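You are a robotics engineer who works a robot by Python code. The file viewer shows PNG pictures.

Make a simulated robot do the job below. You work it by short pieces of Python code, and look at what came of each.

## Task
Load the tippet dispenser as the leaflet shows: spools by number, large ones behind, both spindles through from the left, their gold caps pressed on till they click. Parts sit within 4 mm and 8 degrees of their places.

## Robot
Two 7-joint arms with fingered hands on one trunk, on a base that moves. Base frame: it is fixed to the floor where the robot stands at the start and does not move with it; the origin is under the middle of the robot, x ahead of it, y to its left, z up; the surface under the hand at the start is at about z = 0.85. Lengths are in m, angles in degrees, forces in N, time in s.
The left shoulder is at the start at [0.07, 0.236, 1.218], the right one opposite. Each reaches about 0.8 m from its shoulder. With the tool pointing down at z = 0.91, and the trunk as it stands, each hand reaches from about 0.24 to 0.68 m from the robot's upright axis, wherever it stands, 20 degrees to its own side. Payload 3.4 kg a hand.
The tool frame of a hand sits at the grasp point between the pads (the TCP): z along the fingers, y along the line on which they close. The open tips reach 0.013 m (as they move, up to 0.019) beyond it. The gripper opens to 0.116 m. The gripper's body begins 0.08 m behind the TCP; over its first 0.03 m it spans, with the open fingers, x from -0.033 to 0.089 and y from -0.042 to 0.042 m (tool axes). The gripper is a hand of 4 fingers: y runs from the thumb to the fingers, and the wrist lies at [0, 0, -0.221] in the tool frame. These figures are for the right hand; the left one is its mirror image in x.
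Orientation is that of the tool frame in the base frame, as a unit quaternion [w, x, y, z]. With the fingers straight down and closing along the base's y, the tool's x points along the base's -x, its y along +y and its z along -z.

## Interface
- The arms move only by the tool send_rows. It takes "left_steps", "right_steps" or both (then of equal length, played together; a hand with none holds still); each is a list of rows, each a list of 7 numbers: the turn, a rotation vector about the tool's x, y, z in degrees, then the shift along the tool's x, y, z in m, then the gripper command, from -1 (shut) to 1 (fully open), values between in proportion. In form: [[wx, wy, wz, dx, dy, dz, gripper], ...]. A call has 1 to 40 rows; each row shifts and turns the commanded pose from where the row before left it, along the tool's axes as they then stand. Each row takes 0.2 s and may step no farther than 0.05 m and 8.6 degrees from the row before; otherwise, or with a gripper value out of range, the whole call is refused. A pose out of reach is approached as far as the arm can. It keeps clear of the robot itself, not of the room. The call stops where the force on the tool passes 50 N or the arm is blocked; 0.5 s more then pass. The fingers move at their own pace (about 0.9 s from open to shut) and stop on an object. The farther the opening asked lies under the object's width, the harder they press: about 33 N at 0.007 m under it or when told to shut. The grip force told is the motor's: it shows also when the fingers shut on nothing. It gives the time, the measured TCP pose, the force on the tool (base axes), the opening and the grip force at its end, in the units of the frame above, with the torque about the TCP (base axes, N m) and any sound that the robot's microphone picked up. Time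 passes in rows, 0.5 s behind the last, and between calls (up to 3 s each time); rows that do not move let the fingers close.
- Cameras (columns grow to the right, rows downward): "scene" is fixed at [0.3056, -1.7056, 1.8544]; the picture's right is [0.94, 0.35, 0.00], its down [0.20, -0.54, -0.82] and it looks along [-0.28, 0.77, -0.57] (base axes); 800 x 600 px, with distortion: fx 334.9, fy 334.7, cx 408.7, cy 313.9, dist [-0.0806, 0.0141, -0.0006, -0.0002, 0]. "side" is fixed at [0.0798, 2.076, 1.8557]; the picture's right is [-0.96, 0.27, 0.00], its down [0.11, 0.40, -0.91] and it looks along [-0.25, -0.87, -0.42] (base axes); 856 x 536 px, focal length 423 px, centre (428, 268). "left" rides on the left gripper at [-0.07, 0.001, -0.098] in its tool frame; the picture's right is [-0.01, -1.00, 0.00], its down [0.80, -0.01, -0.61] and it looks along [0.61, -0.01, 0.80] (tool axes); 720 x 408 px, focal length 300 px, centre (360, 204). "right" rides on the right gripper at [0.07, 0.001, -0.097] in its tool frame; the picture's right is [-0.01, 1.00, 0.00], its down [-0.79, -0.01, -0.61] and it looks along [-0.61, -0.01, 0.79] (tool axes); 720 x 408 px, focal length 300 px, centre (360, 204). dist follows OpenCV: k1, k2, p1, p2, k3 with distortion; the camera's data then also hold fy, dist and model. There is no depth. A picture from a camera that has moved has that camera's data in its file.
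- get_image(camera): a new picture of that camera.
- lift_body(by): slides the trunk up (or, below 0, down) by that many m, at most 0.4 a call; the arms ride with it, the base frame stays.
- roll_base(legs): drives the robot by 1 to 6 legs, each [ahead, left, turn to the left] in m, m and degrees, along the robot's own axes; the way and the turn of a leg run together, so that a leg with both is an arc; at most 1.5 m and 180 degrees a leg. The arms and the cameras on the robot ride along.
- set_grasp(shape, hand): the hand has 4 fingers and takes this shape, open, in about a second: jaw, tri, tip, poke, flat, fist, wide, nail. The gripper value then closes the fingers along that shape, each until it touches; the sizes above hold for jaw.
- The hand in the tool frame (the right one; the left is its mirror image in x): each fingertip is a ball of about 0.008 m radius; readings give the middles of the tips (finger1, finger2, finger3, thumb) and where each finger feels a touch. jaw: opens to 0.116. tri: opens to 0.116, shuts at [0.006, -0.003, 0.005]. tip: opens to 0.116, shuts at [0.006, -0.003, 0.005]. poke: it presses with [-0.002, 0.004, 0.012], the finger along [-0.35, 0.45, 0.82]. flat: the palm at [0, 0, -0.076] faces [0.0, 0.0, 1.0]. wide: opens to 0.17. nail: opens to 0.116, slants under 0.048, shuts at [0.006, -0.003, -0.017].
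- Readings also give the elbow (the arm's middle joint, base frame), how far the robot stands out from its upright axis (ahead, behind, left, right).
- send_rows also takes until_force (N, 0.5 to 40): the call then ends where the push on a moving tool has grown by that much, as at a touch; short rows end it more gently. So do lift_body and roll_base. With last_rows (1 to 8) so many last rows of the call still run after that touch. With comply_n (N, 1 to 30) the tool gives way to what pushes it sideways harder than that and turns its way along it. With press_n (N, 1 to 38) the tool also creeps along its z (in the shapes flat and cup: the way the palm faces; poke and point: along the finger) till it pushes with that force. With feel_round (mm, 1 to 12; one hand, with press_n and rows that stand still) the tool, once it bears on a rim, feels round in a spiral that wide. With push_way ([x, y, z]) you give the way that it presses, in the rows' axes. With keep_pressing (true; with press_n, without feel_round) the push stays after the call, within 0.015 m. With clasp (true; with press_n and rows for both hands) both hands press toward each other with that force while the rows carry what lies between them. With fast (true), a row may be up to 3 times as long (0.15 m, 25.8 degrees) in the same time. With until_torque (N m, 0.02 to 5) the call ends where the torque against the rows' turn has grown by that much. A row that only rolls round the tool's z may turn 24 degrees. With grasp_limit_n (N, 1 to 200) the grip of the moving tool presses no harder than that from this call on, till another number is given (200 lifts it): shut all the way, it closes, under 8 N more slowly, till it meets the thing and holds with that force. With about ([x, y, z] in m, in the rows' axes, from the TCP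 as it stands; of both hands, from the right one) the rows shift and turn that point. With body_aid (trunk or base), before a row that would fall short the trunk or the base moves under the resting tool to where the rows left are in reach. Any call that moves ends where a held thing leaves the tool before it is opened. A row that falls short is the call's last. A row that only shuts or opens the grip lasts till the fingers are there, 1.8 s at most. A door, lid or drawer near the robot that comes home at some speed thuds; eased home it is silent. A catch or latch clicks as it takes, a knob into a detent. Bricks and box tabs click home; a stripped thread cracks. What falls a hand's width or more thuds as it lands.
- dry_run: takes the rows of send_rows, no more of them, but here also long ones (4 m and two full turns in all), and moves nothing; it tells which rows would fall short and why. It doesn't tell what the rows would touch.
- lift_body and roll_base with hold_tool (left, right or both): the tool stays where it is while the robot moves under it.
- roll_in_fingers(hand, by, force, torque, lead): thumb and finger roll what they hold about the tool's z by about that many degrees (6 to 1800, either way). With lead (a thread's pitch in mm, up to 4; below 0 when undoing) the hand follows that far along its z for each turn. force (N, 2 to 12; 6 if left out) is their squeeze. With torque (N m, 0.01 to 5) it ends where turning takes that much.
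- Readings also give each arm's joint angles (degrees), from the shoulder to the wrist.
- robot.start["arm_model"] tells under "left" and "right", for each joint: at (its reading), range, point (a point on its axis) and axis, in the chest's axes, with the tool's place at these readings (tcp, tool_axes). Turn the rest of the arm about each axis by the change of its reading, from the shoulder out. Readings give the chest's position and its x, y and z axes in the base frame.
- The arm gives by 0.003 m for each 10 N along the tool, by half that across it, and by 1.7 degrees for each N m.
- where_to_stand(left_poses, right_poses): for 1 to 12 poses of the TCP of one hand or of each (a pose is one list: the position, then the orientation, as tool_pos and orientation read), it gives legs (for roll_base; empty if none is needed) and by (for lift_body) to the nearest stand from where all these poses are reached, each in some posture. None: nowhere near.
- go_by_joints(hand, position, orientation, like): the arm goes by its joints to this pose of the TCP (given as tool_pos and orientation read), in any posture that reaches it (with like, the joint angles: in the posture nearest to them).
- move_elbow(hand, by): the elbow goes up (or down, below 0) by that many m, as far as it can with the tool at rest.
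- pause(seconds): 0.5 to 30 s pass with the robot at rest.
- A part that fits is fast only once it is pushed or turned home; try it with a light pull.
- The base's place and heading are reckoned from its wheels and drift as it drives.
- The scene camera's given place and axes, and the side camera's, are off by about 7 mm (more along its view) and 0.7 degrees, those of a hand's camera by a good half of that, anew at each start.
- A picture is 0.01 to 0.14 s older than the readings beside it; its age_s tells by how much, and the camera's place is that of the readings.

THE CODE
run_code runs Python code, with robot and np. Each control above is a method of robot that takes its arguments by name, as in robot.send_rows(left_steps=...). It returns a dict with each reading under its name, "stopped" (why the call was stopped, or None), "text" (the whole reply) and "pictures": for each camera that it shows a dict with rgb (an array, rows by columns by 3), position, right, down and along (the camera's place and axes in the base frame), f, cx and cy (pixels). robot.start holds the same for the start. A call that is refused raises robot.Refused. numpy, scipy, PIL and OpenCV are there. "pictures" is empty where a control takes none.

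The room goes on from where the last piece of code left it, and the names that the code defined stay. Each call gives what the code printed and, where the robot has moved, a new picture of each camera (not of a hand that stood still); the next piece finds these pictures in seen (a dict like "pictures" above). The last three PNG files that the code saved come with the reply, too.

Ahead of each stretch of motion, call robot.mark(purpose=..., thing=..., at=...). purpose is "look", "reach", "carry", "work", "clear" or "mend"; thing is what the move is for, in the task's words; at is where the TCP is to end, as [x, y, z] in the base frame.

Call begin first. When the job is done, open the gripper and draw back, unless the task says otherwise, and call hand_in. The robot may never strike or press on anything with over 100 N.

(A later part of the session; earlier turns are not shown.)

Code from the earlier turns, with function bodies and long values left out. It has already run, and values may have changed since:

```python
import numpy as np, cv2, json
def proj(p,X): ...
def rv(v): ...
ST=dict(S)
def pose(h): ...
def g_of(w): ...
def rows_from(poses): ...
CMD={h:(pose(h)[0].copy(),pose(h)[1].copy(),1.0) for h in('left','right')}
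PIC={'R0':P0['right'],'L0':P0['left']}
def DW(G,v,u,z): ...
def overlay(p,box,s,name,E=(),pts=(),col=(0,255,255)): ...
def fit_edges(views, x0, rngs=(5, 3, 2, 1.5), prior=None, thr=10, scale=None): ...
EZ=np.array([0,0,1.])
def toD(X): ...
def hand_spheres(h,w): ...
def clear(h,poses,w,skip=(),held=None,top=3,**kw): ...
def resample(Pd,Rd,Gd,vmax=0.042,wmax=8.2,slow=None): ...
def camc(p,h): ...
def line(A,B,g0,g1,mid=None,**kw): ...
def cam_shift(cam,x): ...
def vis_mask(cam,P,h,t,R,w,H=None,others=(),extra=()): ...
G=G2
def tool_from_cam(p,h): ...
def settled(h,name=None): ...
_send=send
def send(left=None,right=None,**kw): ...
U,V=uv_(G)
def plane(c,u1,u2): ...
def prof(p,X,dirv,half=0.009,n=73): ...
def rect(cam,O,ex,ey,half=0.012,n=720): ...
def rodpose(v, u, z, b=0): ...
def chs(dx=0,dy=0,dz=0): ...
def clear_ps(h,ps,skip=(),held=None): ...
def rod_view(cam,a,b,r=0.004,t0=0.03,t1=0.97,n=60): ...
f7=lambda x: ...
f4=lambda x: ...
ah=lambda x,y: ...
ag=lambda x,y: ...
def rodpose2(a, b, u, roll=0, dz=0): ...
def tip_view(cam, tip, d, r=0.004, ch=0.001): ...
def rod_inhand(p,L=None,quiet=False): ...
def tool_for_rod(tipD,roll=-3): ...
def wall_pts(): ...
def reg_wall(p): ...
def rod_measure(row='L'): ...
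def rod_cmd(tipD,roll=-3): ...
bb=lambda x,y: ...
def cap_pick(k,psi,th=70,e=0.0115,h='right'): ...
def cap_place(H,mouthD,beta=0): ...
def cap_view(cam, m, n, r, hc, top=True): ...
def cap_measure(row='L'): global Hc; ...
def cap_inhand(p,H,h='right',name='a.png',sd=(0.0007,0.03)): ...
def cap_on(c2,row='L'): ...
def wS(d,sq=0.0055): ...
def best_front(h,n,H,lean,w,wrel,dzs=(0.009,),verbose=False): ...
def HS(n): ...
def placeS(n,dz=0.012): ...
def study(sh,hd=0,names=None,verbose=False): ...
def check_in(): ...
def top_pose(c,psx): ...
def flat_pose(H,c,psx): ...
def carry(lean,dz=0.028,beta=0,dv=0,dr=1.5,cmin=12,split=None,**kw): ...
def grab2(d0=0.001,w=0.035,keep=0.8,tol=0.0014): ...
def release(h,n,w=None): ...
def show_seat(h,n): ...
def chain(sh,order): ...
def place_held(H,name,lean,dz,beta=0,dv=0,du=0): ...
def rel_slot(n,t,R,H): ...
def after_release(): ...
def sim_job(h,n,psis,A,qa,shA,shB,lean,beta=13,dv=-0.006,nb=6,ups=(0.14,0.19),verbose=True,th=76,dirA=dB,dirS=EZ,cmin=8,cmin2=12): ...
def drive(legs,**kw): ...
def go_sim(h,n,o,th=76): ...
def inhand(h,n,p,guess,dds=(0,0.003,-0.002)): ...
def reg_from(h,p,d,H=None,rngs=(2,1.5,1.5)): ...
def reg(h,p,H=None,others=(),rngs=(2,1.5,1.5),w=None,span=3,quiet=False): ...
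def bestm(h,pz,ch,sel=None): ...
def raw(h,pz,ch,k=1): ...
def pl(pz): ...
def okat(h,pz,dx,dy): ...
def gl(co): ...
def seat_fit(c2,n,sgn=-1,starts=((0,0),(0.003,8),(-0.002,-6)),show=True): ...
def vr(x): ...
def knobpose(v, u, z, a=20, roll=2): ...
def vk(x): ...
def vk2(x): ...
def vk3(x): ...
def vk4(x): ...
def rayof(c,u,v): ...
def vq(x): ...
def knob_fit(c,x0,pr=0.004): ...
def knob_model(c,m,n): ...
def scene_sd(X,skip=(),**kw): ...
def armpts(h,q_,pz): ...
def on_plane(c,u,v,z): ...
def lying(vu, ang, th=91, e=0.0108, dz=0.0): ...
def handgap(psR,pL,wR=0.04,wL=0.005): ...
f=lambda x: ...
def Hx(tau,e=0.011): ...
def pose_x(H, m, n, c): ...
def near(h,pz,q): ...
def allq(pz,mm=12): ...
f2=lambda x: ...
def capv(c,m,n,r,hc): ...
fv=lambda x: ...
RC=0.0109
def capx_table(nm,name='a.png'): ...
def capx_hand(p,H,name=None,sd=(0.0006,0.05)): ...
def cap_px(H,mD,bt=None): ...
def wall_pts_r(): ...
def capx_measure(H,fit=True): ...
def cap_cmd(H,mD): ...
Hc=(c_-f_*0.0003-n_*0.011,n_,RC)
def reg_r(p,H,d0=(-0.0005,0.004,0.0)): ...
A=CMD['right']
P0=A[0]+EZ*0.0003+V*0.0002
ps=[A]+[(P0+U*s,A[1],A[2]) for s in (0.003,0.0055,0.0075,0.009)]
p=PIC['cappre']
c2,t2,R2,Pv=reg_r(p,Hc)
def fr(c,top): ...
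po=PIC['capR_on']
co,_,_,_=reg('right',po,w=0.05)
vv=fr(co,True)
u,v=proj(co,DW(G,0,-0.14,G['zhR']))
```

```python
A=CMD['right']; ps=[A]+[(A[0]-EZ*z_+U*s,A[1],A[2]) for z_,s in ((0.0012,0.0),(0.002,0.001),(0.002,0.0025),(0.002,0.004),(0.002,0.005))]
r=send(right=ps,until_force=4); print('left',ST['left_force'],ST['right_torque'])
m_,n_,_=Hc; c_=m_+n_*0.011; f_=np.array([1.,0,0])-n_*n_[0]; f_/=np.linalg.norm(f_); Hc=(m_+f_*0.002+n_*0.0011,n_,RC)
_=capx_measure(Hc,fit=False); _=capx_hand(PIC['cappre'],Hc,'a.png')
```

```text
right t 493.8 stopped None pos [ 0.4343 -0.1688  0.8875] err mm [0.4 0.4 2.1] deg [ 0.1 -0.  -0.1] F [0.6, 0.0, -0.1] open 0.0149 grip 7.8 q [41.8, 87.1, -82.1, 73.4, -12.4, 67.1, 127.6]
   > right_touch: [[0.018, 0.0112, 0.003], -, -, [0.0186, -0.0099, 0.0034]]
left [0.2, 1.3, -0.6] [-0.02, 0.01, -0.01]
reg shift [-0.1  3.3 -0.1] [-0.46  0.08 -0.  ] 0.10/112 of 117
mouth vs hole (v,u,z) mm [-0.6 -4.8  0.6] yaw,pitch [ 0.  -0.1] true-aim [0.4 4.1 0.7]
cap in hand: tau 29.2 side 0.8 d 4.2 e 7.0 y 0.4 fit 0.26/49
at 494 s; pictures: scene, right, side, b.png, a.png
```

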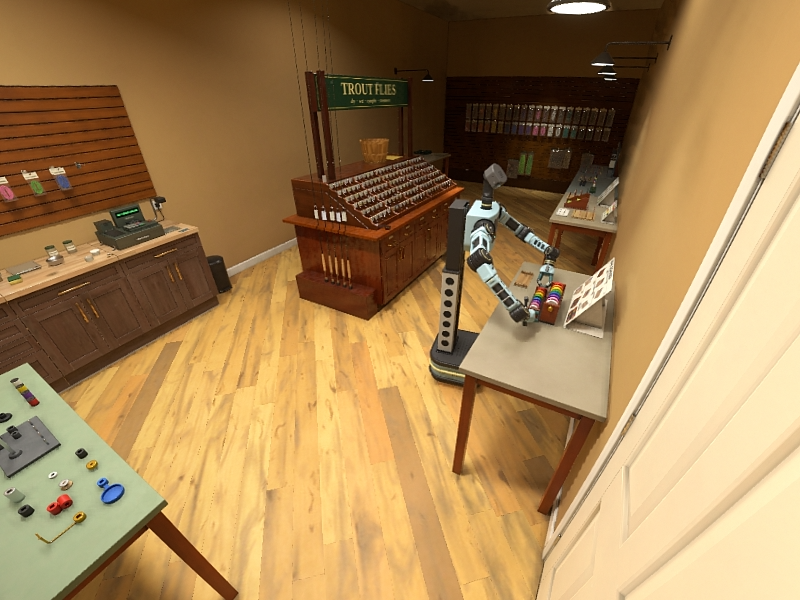

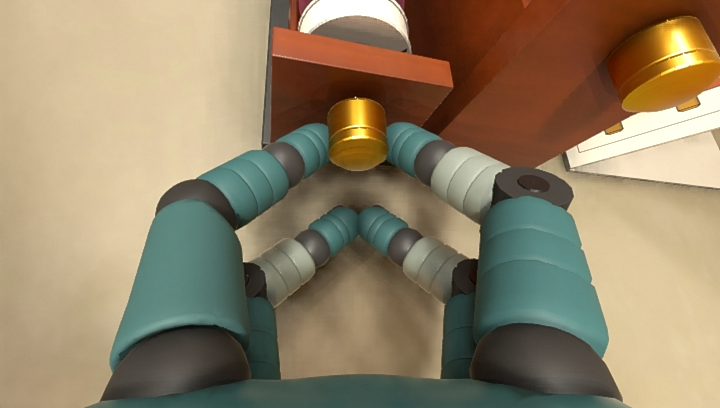

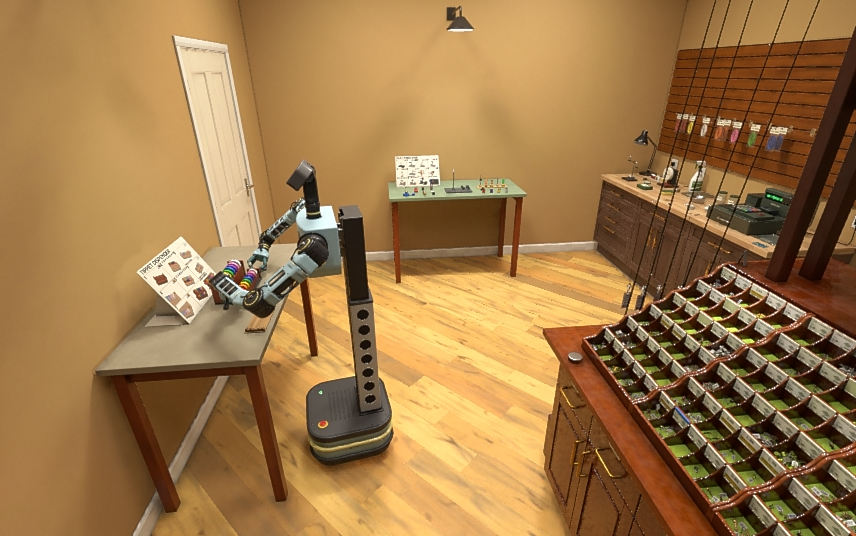

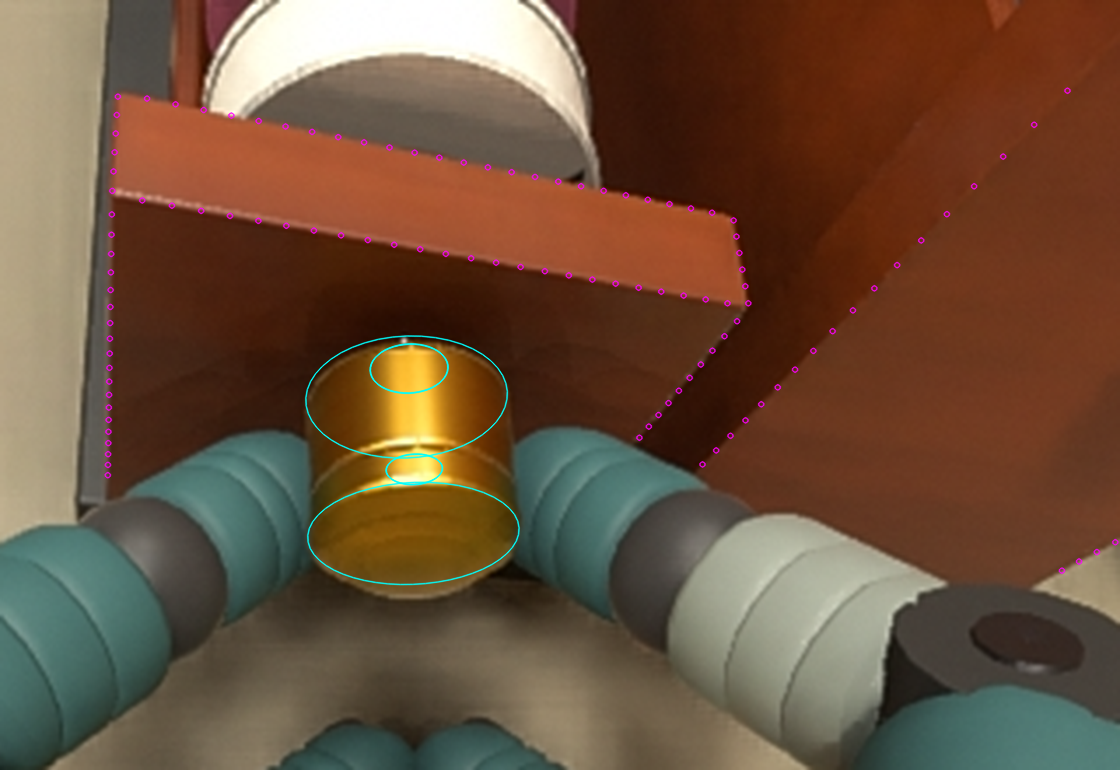

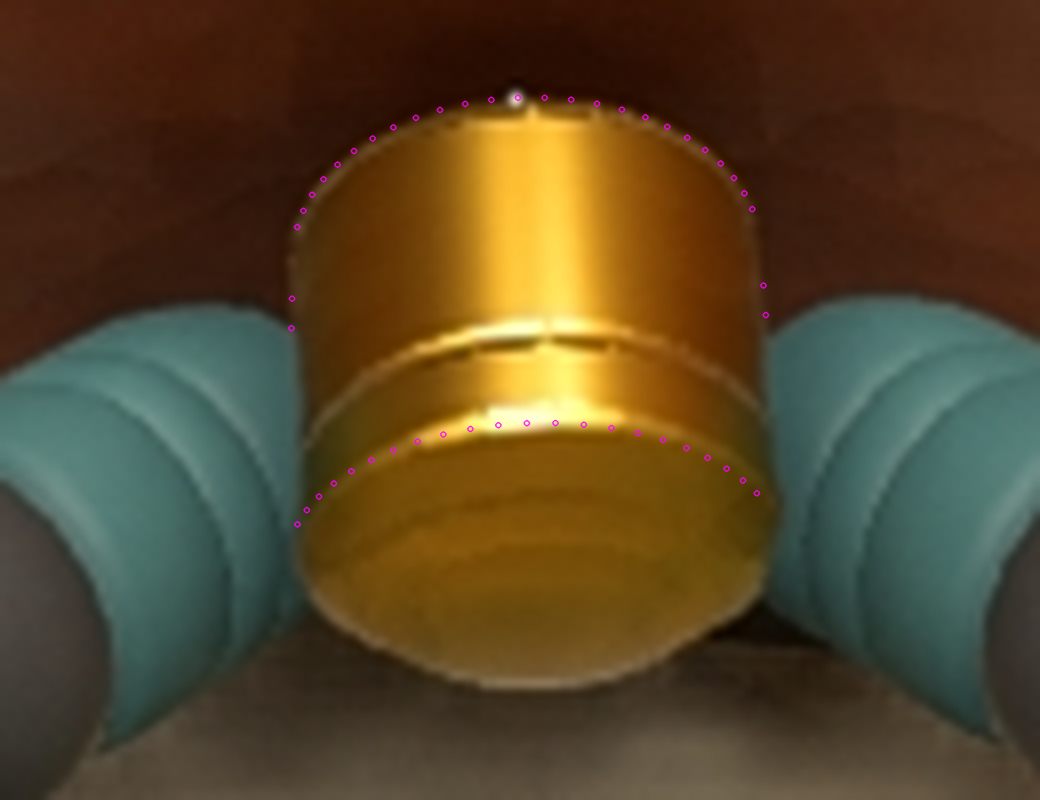

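```python
A=CMD['right']; g=g_of(0.007); ps=[A,(A[0],A[1],g)]+[(A[0]+U*s-EZ*0.0003,A[1],g) for s in (0.002,0.004,0.0055,0.007,0.0085,0.010)]
robot.mark(purpose='work',thing='gold cap',at=ps[-3][0].tolist()); r=send(right=ps,until_force=13,grasp_limit_n=25); print([l for l in r['text'].split('\n') if 'heard' in l or 'sound' in l or 'stop' in l]); print('left',ST['left_force'],ST['left_tool_pos'],ST['right_fingertips'])
_=capx_measure(Hc,fit=False); _=capx_hand(PIC['cappre'],Hc,'a.png',sd=(0.002,0.05))
```

```text
right t 495.5 stopped None pos [ 0.4353 -0.1621  0.8854] err mm [-0.3 -2.8  0.3] deg [ 0.1  0.  -0.2] F [0.4, -6.9, -0.3] open 0.0147 grip 24.8 q [41.6, 87.5, -82.0, 75.3, -12.4, 65.5, 127.9]
   > right_touch: [[0.0187, 0.0123, 0.0033], -, -, [0.0192, -0.0092, 0.0037]]
   > heard: snap
['heard: snap']
left [0.3, 4.0, -0.1] [0.4883, 0.1621, 0.8936] [[0.0192, 0.0155, 0.004], [-0.0188, 0.004, -0.0007], [-0.0189, -0.0059, 0.0014], [0.0181, -0.0128, 0.0032]]
reg shift [-0.5  3.5 -1.2] [-0.51  0.04 -0.02] 0.08/102 of 108
mouth vs hole (v,u,z) mm [-1.   1.5 -0.2] yaw,pitch [ 0.2 -0.1] true-aim [-0.1  0.4  0.2]
cap in hand: tau 33.2 side 1.3 d 2.0 e 8.1 y 1.8 fit 0.42/43
at 495 s; pictures: scene, right, side, b.png, a.png
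```

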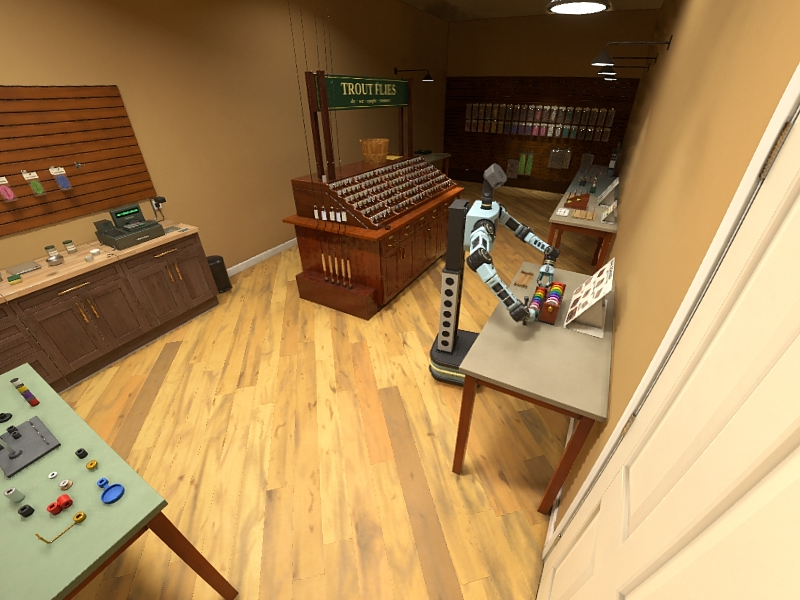

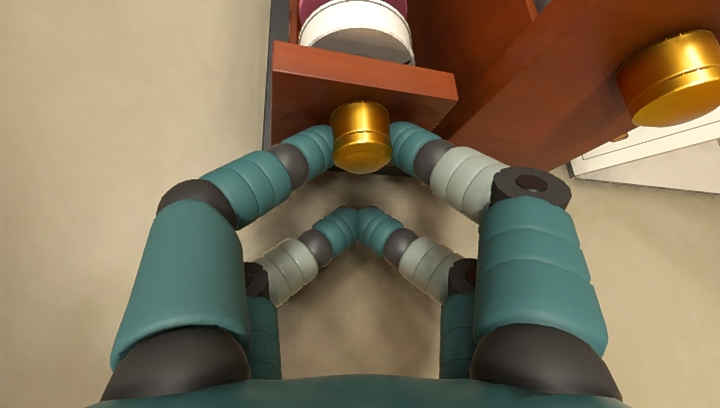

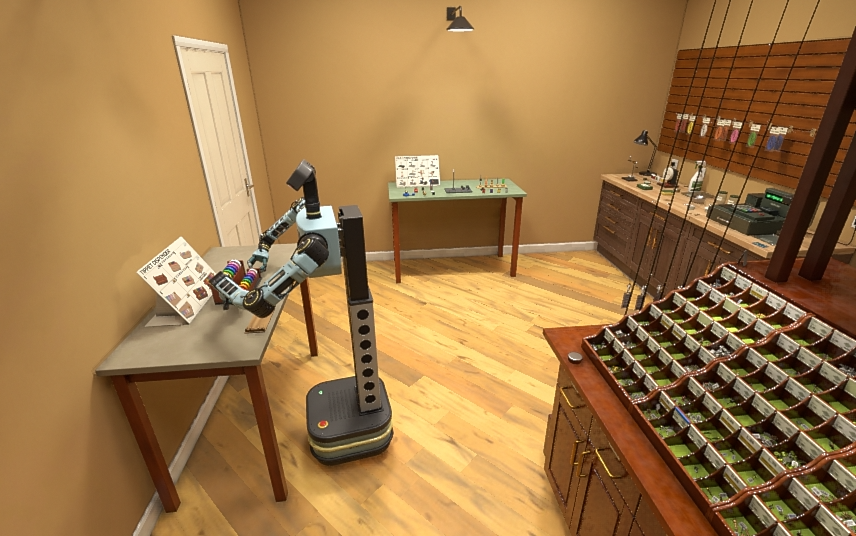

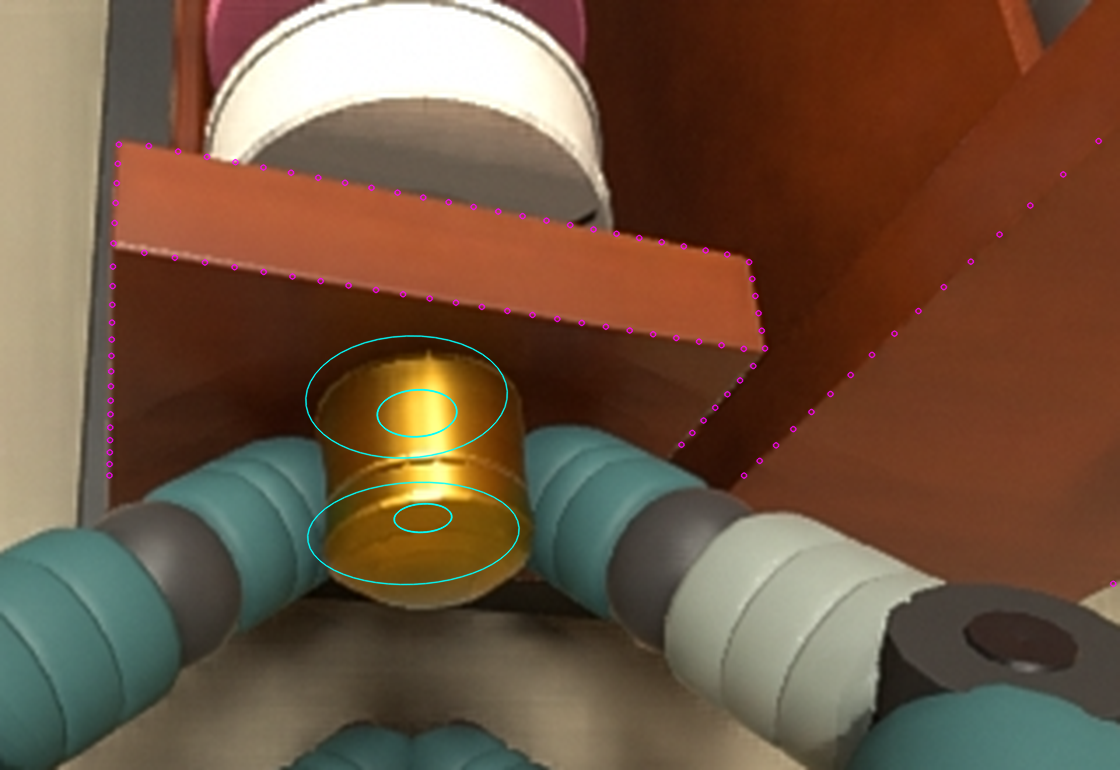

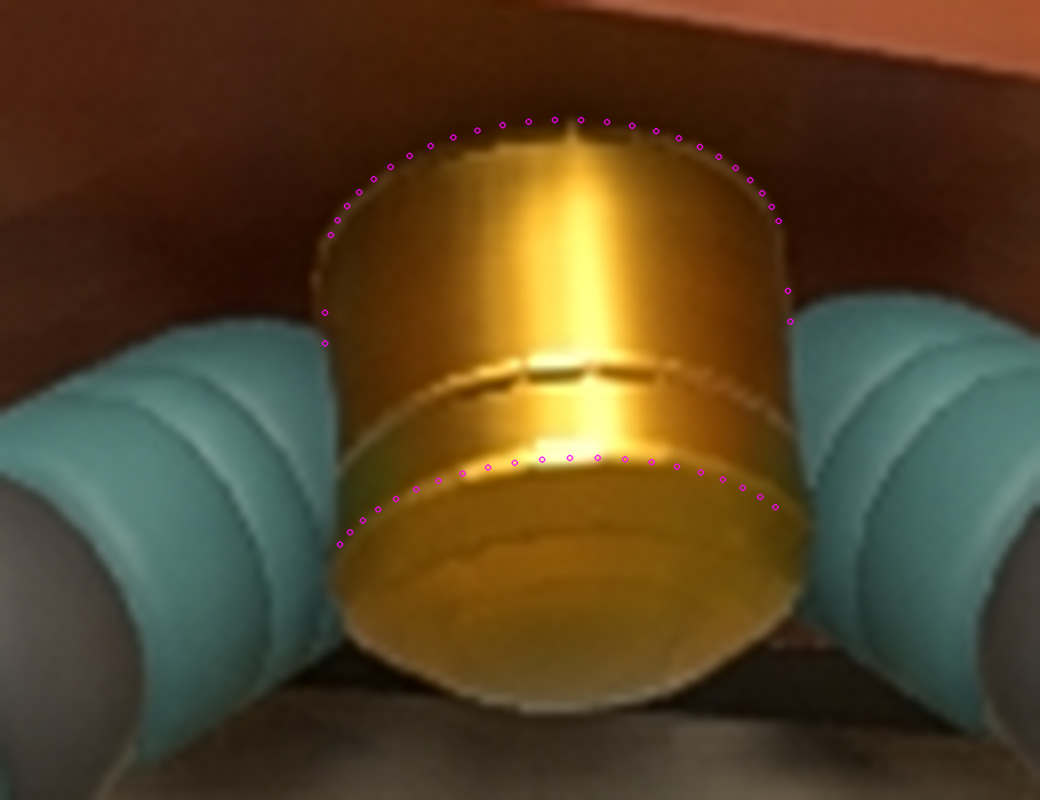

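```python
import inspect
p0,R0,g0=CMD['right']
robot.mark(purpose='work',thing='front gold cap (light pull check)',at=[float(x) for x in p0-U*0.0055])
ps=[(p0,R0,g0)]+[(p0-U*d,R0,g0) for d in (0.003,0.0045,0.0055,0.0055,0.0055)]
r=send(right=ps)
print(r['text'][:1500])
print('F.U',np.dot(ST['right_force'],U),'left F.U',np.dot(ST['left_force'],U),'actual moved',(pose('right')[0]-np.array([0.4353,-0.1621,0.8854]))@U)
```

```text
right t 496.5 stopped None pos [ 0.4371 -0.1637  0.885 ] err mm [ 2.4  1.  -0.1] deg [ 0.1  0.  -0.2] F [0.7, 2.3, -0.7] open 0.0147 grip 25.0 q [41.6, 87.2, -82.0, 74.6, -12.4, 65.9, 127.7]
   > right_touch: [[0.0178, 0.0124, 0.0031], -, -, [0.0185, -0.0088, 0.003]]
clock: 496.5
left_tool_pos: [0.4882, 0.1623, 0.8936]
left_orientation: [-0.249, -0.601, 0.722, -0.236]
left_force: [0.6, -0.1, 0.3]
left_mean force: [0.23, 0.0, 0.27]
left_torque: [-0.01, -0.03, -0.02]
left_opening: 0.0
left_grip_force: 33.0
left_shape: jaw
left_fingertips: [[-0.0189, 0.0046, 0.0044], [0.0189, 0.0037, 0.004], [0.0187, -0.0045, 0.004], [-0.0188, -0.0036, 0.0025]]
left_joint angles: [52.5, 16.4, -69.3, 83.5, -100.1, 61.8, 42.5]
left_elbow: [0.3261, 0.5535, 1.0631]
right_tool_pos: [0.4371, -0.1637, 0.885]
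right_orientation: [-0.198, 0.634, 0.602, 0.443]
right_force: [0.7, 2.3, -0.7]
right_mean force: [0.02, 2.11, -0.88]
right_torque: [-0.03, 0.0, -0.1]
right_opening: 0.0147
right_grip_force: 25.0
right_shape: tip
right_fingertips: [[0.0192, 0.0155, 0.004], [-0.0188, 0.004, -0.0007], [-0.0189, -0.0059, 0.0014], [0.0181, -0.0128, 0.0032]]
right_touch: [[0.0178, 0.0124, 0.0031], -, -, [0.0185, -0.0088, 0.003]]
right_joint angles: [41.6, 87.2, -82.0, 74.6, -12.4, 65.9, 127.7]
right_elbow: [0.143, -0.2425, 1.191]
right joints allow a turn about the tool's z of: [40.0, -300.0]
trunk travel left (down, up): [-0.728, 0.212]
robot x, y, heading: [0.0428, 0.2652, 0.2]
stands out: [0.52, 0.263, 0.358, 0.659]
chest position: [0.0406, 0.2644, 1.2223]
chest axes: [[1.0, 0.0058, -0.0024], [-0.0058, 1.0, 0.0012], [0.0024, -0.0012, 1.0]]
F.U 2.384848930825152 left F.U 0.0020988852387259726 actual moved -0.0012752703653020369
at 497 s; pictures: scene, side
```

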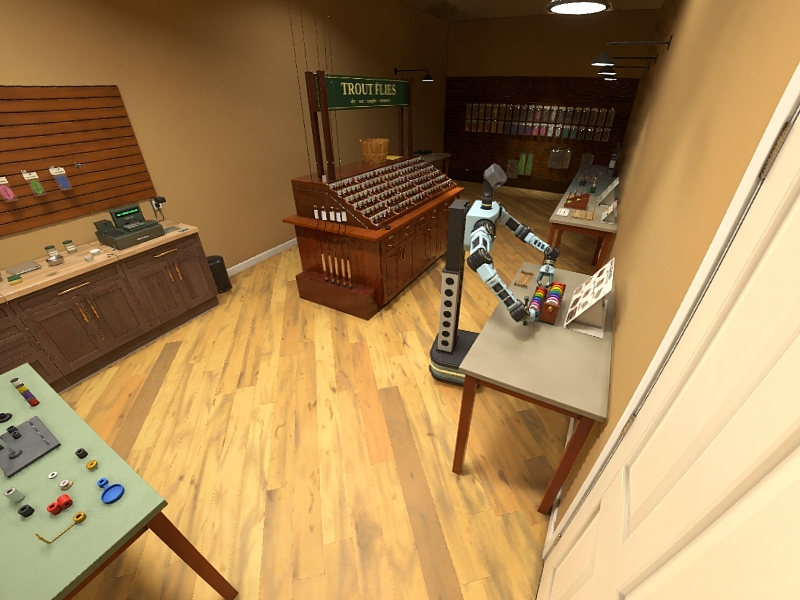

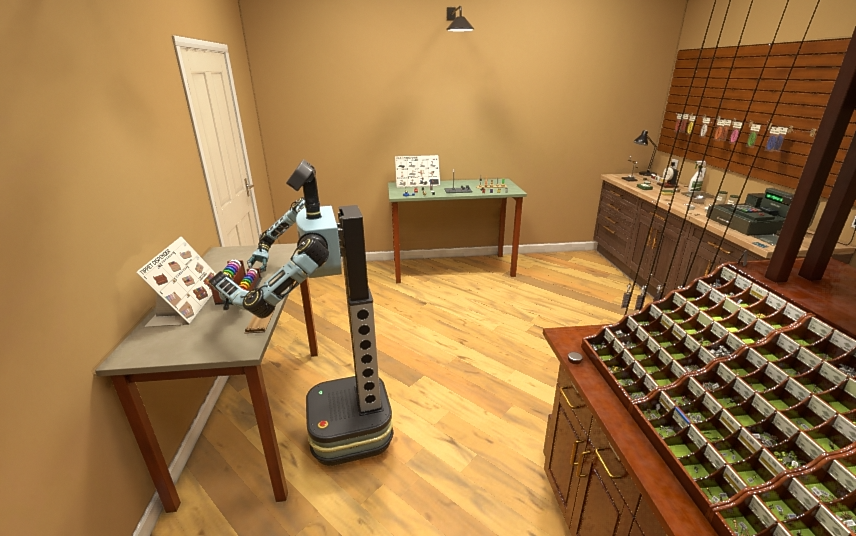

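```python
pr,Rr_,gr=CMD['right']; pl,Rl_,gl=CMD['left']
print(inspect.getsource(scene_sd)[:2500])
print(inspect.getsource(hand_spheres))
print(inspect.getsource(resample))
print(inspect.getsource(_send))
p=settled('right','capend')
from PIL import Image
Image.fromarray(p['rgb']).resize((1440,816),Image.LANCZOS).save('c.png')
```

```text
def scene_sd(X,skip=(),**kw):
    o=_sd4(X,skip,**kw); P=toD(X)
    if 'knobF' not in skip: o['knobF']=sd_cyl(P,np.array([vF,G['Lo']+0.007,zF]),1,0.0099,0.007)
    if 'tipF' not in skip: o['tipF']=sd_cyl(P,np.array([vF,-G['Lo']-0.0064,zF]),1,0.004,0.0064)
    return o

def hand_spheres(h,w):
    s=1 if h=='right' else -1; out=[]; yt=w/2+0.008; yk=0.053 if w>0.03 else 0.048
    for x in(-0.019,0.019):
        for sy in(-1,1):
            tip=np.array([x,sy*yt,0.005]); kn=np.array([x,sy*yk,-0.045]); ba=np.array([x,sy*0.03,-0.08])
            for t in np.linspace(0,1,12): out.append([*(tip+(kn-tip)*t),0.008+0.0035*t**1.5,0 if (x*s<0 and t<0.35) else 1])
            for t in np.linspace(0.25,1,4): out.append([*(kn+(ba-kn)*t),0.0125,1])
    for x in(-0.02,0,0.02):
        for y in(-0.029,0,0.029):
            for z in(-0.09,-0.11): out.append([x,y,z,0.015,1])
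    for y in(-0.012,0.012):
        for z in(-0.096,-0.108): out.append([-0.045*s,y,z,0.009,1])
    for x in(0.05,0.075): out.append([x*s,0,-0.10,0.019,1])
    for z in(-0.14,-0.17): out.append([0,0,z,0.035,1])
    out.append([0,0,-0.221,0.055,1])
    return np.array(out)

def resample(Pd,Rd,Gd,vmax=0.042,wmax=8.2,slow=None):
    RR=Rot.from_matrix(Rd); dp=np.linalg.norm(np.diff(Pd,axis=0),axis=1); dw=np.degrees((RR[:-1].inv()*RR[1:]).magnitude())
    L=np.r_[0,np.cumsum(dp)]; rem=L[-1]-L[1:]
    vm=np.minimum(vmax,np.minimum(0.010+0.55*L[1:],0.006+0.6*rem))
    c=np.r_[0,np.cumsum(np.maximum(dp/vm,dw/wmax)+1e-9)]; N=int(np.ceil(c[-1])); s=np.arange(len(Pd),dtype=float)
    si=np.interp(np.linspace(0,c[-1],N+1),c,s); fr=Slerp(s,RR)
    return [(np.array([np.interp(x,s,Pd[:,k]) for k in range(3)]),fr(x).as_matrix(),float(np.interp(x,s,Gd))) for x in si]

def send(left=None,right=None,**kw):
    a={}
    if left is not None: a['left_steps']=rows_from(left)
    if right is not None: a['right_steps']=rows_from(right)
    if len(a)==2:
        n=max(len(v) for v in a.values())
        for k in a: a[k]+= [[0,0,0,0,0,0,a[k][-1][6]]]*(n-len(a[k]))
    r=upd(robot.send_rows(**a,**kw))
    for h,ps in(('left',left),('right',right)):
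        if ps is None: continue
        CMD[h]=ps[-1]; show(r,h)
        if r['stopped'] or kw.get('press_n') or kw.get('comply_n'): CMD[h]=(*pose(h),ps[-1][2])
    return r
at 497 s; pictures: c.png
```

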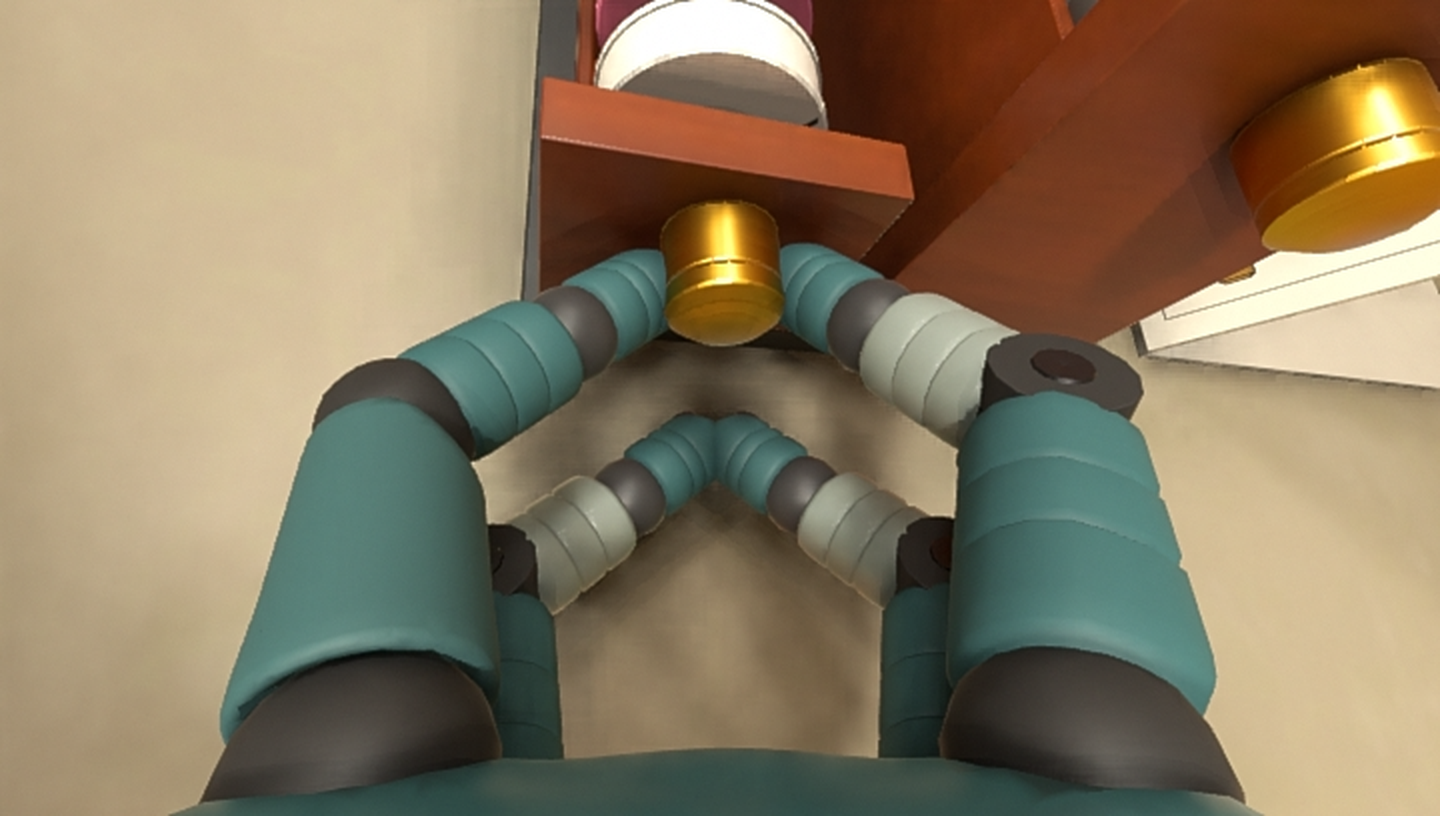

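```python
def plan_out(p,R,g,sgn,g_mid,back=0.07,up=0.13):
    A=(p+U*sgn*0.0,R); B=(p+U*sgn*back+EZ*up,R)
    return line(A,B,g_mid,g_mid,mid=p+U*sgn*(back*0.95)+EZ*0.01)
pr2=pr+U*0.0015
psr=[(pr,Rr_,gr),(pr2,Rr_,g_of(0.04)),(pr2,Rr_,g_of(0.04))]
o=plan_out(pr2,Rr_,gr,-1,g_of(0.04))[1:]
n=len(o)
o=[(a,b,g_of(0.04+(0.116-0.04)*np.clip((i-2)/(n-4),0,1))) for i,(a,b,_) in enumerate(o)]
psr+=o
o=plan_out(pl,Rl_,gl,+1,gl)[1:]; n=len(o)
psl=[(pl,Rl_,gl)]+[(a,b,float(gl+(1-gl)*np.clip((i-1)/(n-3),0,1))) for i,(a,b,_) in enumerate(o)]
for h,ps in (('right',psr),('left',psl)):
    for i,p_ in enumerate(ps): print(h,i,np.round(toD(p_[0]),3),round(p_[2],2),clear(h,[p_],(p_[2]+1)*0.058))
    print(robot.dry_run(**{h+'_steps':rows_from(ps)})['text'][:600])
```

```text
right 0 [-0.079 -0.161  0.885] -0.88 [(-1.4, 'tipF'), (5.5, 'endF'), (10.5, 'table')]
right 1 [-0.079 -0.159  0.885] -0.31 [(3.5, 'endF'), (7.0, 'table'), (13.4, 'endR')]
right 2 [-0.079 -0.159  0.885] -0.31 [(3.5, 'endF'), (7.0, 'table'), (13.4, 'endR')]
right 3 [-0.079 -0.171  0.888] -0.31 [(9.9, 'table'), (15.3, 'endF'), (18.4, 'tipF')]
right 4 [-0.079 -0.188  0.897] -0.31 [(18.9, 'table'), (28.5, 'tipF'), (32.7, 'endF')]
right 5 [-0.079 -0.209  0.921] -0.31 [(42.8, 'table'), (50.7, 'tipF'), (53.4, 'capRear')]
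right 6 [-0.079 -0.222  0.956] 0.02 [(61.7, 'capRear'), (69.5, 'endR'), (75.8, 'table')]
right 7 [-0.079 -0.227  0.983] 0.34 [(75.7, 'capRear'), (83.3, 'endR'), (94.6, 'endF')]
right 8 [-0.079 -0.228  1.   ] 0.67 [(84.2, 'capRear'), (94.8, 'endR'), (104.9, 'endF')]
right 9 [-0.079 -0.229  1.009] 1.0 [(89.3, 'capRear'), (103.0, 'endR'), (109.6, 'endF')]
right 10 [-0.079 -0.229  1.015] 1.0 [(92.6, 'capRear'), (107.1, 'endR'), (112.6, 'endF')]
every row is in reach
right fingertips at the last pose, as now bent (base frame): [[0.439, -0.22, 1.033], [0.431, -0.244, 1.001], [0.421, -0.241, 0.998], [0.411, -0.216, 1.024]]
left 0 [-0.081  0.171  0.893] -0.98 [(-1.1, 'knobF'), (12.9, 'endF'), (18.2, 'table')]
left 1 [-0.081  0.182  0.896] -0.98 [(10.7, 'knobF'), (21.0, 'table'), (24.7, 'endF')]
left 2 [-0.081  0.2    0.905] -0.98 [(28.4, 'knobF'), (30.0, 'table'), (42.1, 'endF')]
left 3 [-0.081  0.22   0.929] -0.59 [(53.5, 'table'), (56.6, 'knobF'), (65.0, 'endF')]
left 4 [-0.081  0.233  0.964] -0.19 [(75.1, 'knobR'), (76.7, 'endR'), (87.7, 'table')]
left 5 [-0.081  0.238  0.991] 0.21 [(84.2, 'knobR'), (86.7, 'endR'), (106.0, 'pL0')]
left 6 [-0.081  0.24   1.008] 0.6 [(91.1, 'knobR'), (95.2, 'endR'), (110.6, 'pL0')]
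left 7 [-0.081  0.24   1.017] 1.0 [(95.8, 'knobR'), (100.9, 'endR'), (113.5, 'pL0')]
left 8 [-0.081  0.241  1.023] 1.0 [(99.9, 'knobR'), (104.4, 'endR'), (116.2, 'pL0')]
every row is in reach
left fingertips at the last pose, as now bent (base frame): [[0.497, 0.244, 1.007], [0.493, 0.215, 1.032], [0.5, 0.214, 1.032], [0.506, 0.243, 1.009]]
at 497 s; pictures: scene, side
```

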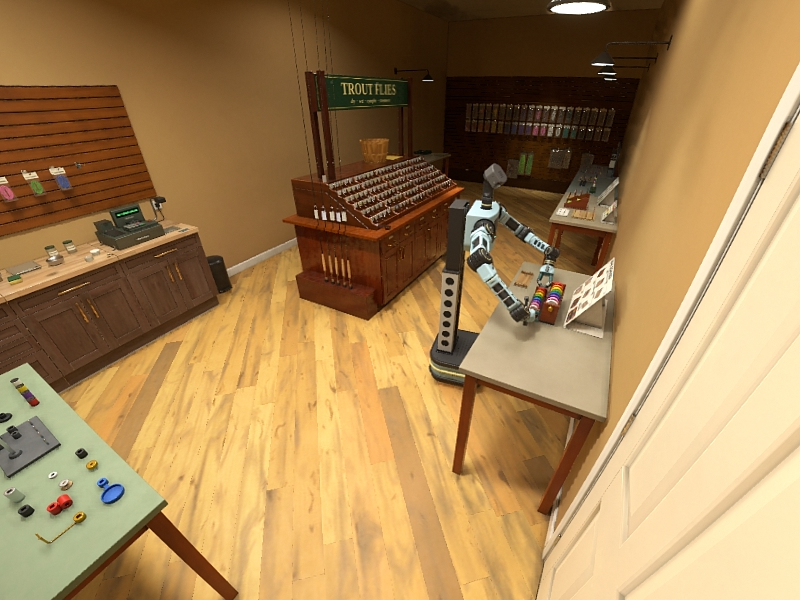

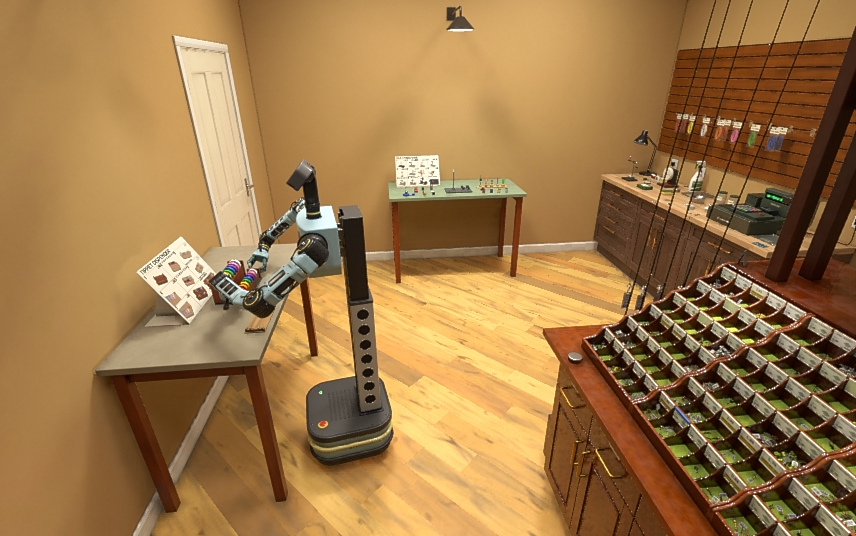

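```python
robot.mark(purpose='clear',thing='front gold cap',at=[float(x) for x in pr2])
r=send(right=psr[:2])
print(r.get('heard'))
p=settled('right','capend2')
try:
    c2,t2,R2,Pv=reg_r(p,Hc)
    cap_on(c2,'S')
except Exception as e:
    print('err',e)
```

```text
right t 497.3 stopped None pos [ 0.4353 -0.1625  0.8852] err mm [0.4 0.8 0.1] deg [ 0.1  0.  -0.2] F [-0.7, -1.6, -0.3] open 0.0276 grip 0.1 q [41.5, 87.3, -82.0, 74.8, -12.4, 65.8, 127.7]
   > right_touch: [-, -, -, [0.0233, -0.0245, 0.013]]
None
reg shift [-0.3  4.5 -0.5] [-0.47  0.07 -0.02] 0.09/103 of 111
cap dv, gap, dz mm [ 0.4  1.4 -0.2] 0.3188583510338876 66
at 497 s; pictures: scene, right, side, a.png
```

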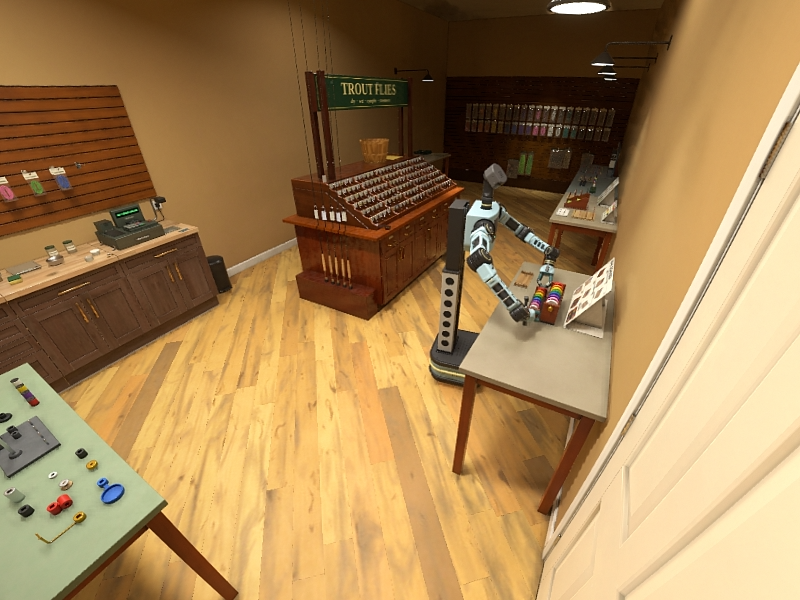

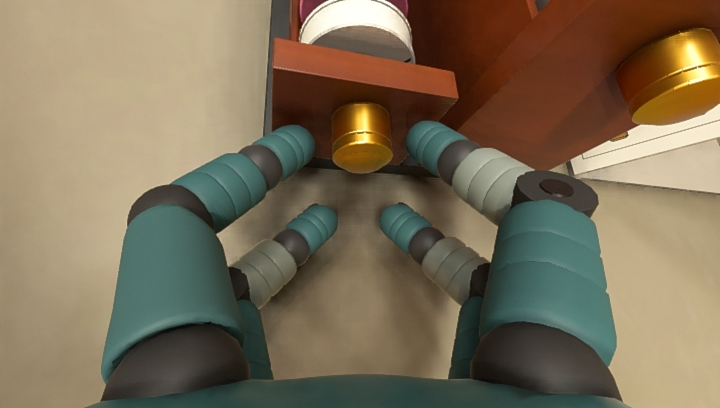

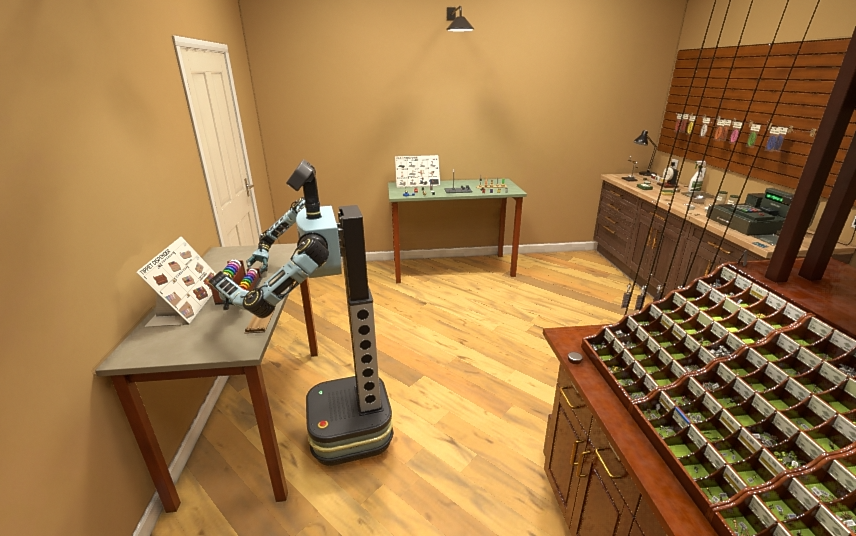

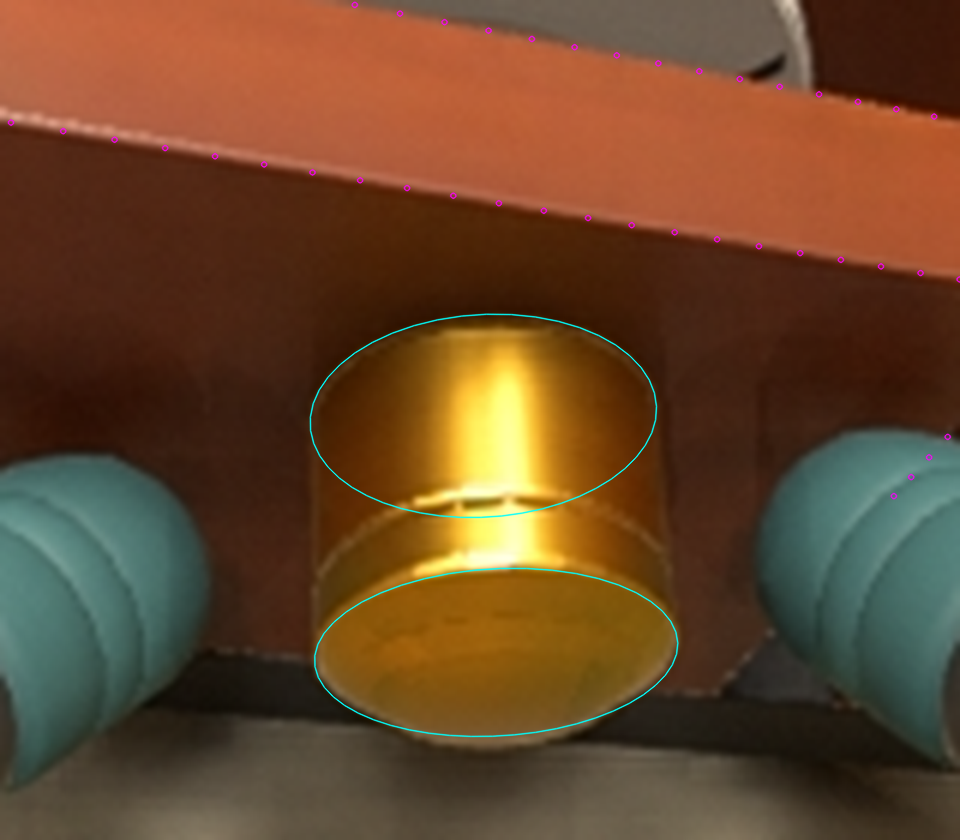

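```python
psr2=[CMD['right']]+psr[3:]
robot.mark(purpose='clear',thing='tippet dispenser',at=[float(x) for x in psr2[-1][0]])
r=send(left=psl,right=psr2)
print(r.get('heard'))
pL=settled('left','finL'); pR=settled('right','finR')
Image.fromarray(pL['rgb']).resize((1440,816),Image.LANCZOS).save('a.png')
Image.fromarray(pR['rgb']).resize((1440,816),Image.LANCZOS).save('b.png')
```

```text
left t 499.6 stopped None pos [0.4997 0.2315 1.0229] err mm [-0.5  0.4 -0.3] deg [-0.2  0.   0. ] F [0.3, -0.7, -0.6] open 0.116 grip 0.0 q [61.9, 28.1, -60.1, 96.5, -89.0, 75.1, 47.8]
right t 499.6 stopped None pos [ 0.4233 -0.2326  1.0167] err mm [ 0.1 -0.3  1.6] deg [ 0.1  0.  -0.2] F [0.3, 0.2, -0.1] open 0.1151 grip 0.1 q [47.5, 97.5, -71.3, 70.6, -18.7, 84.0, 140.2]
None
at 500 s; pictures: scene, right, left, side, a.png, b.png
```

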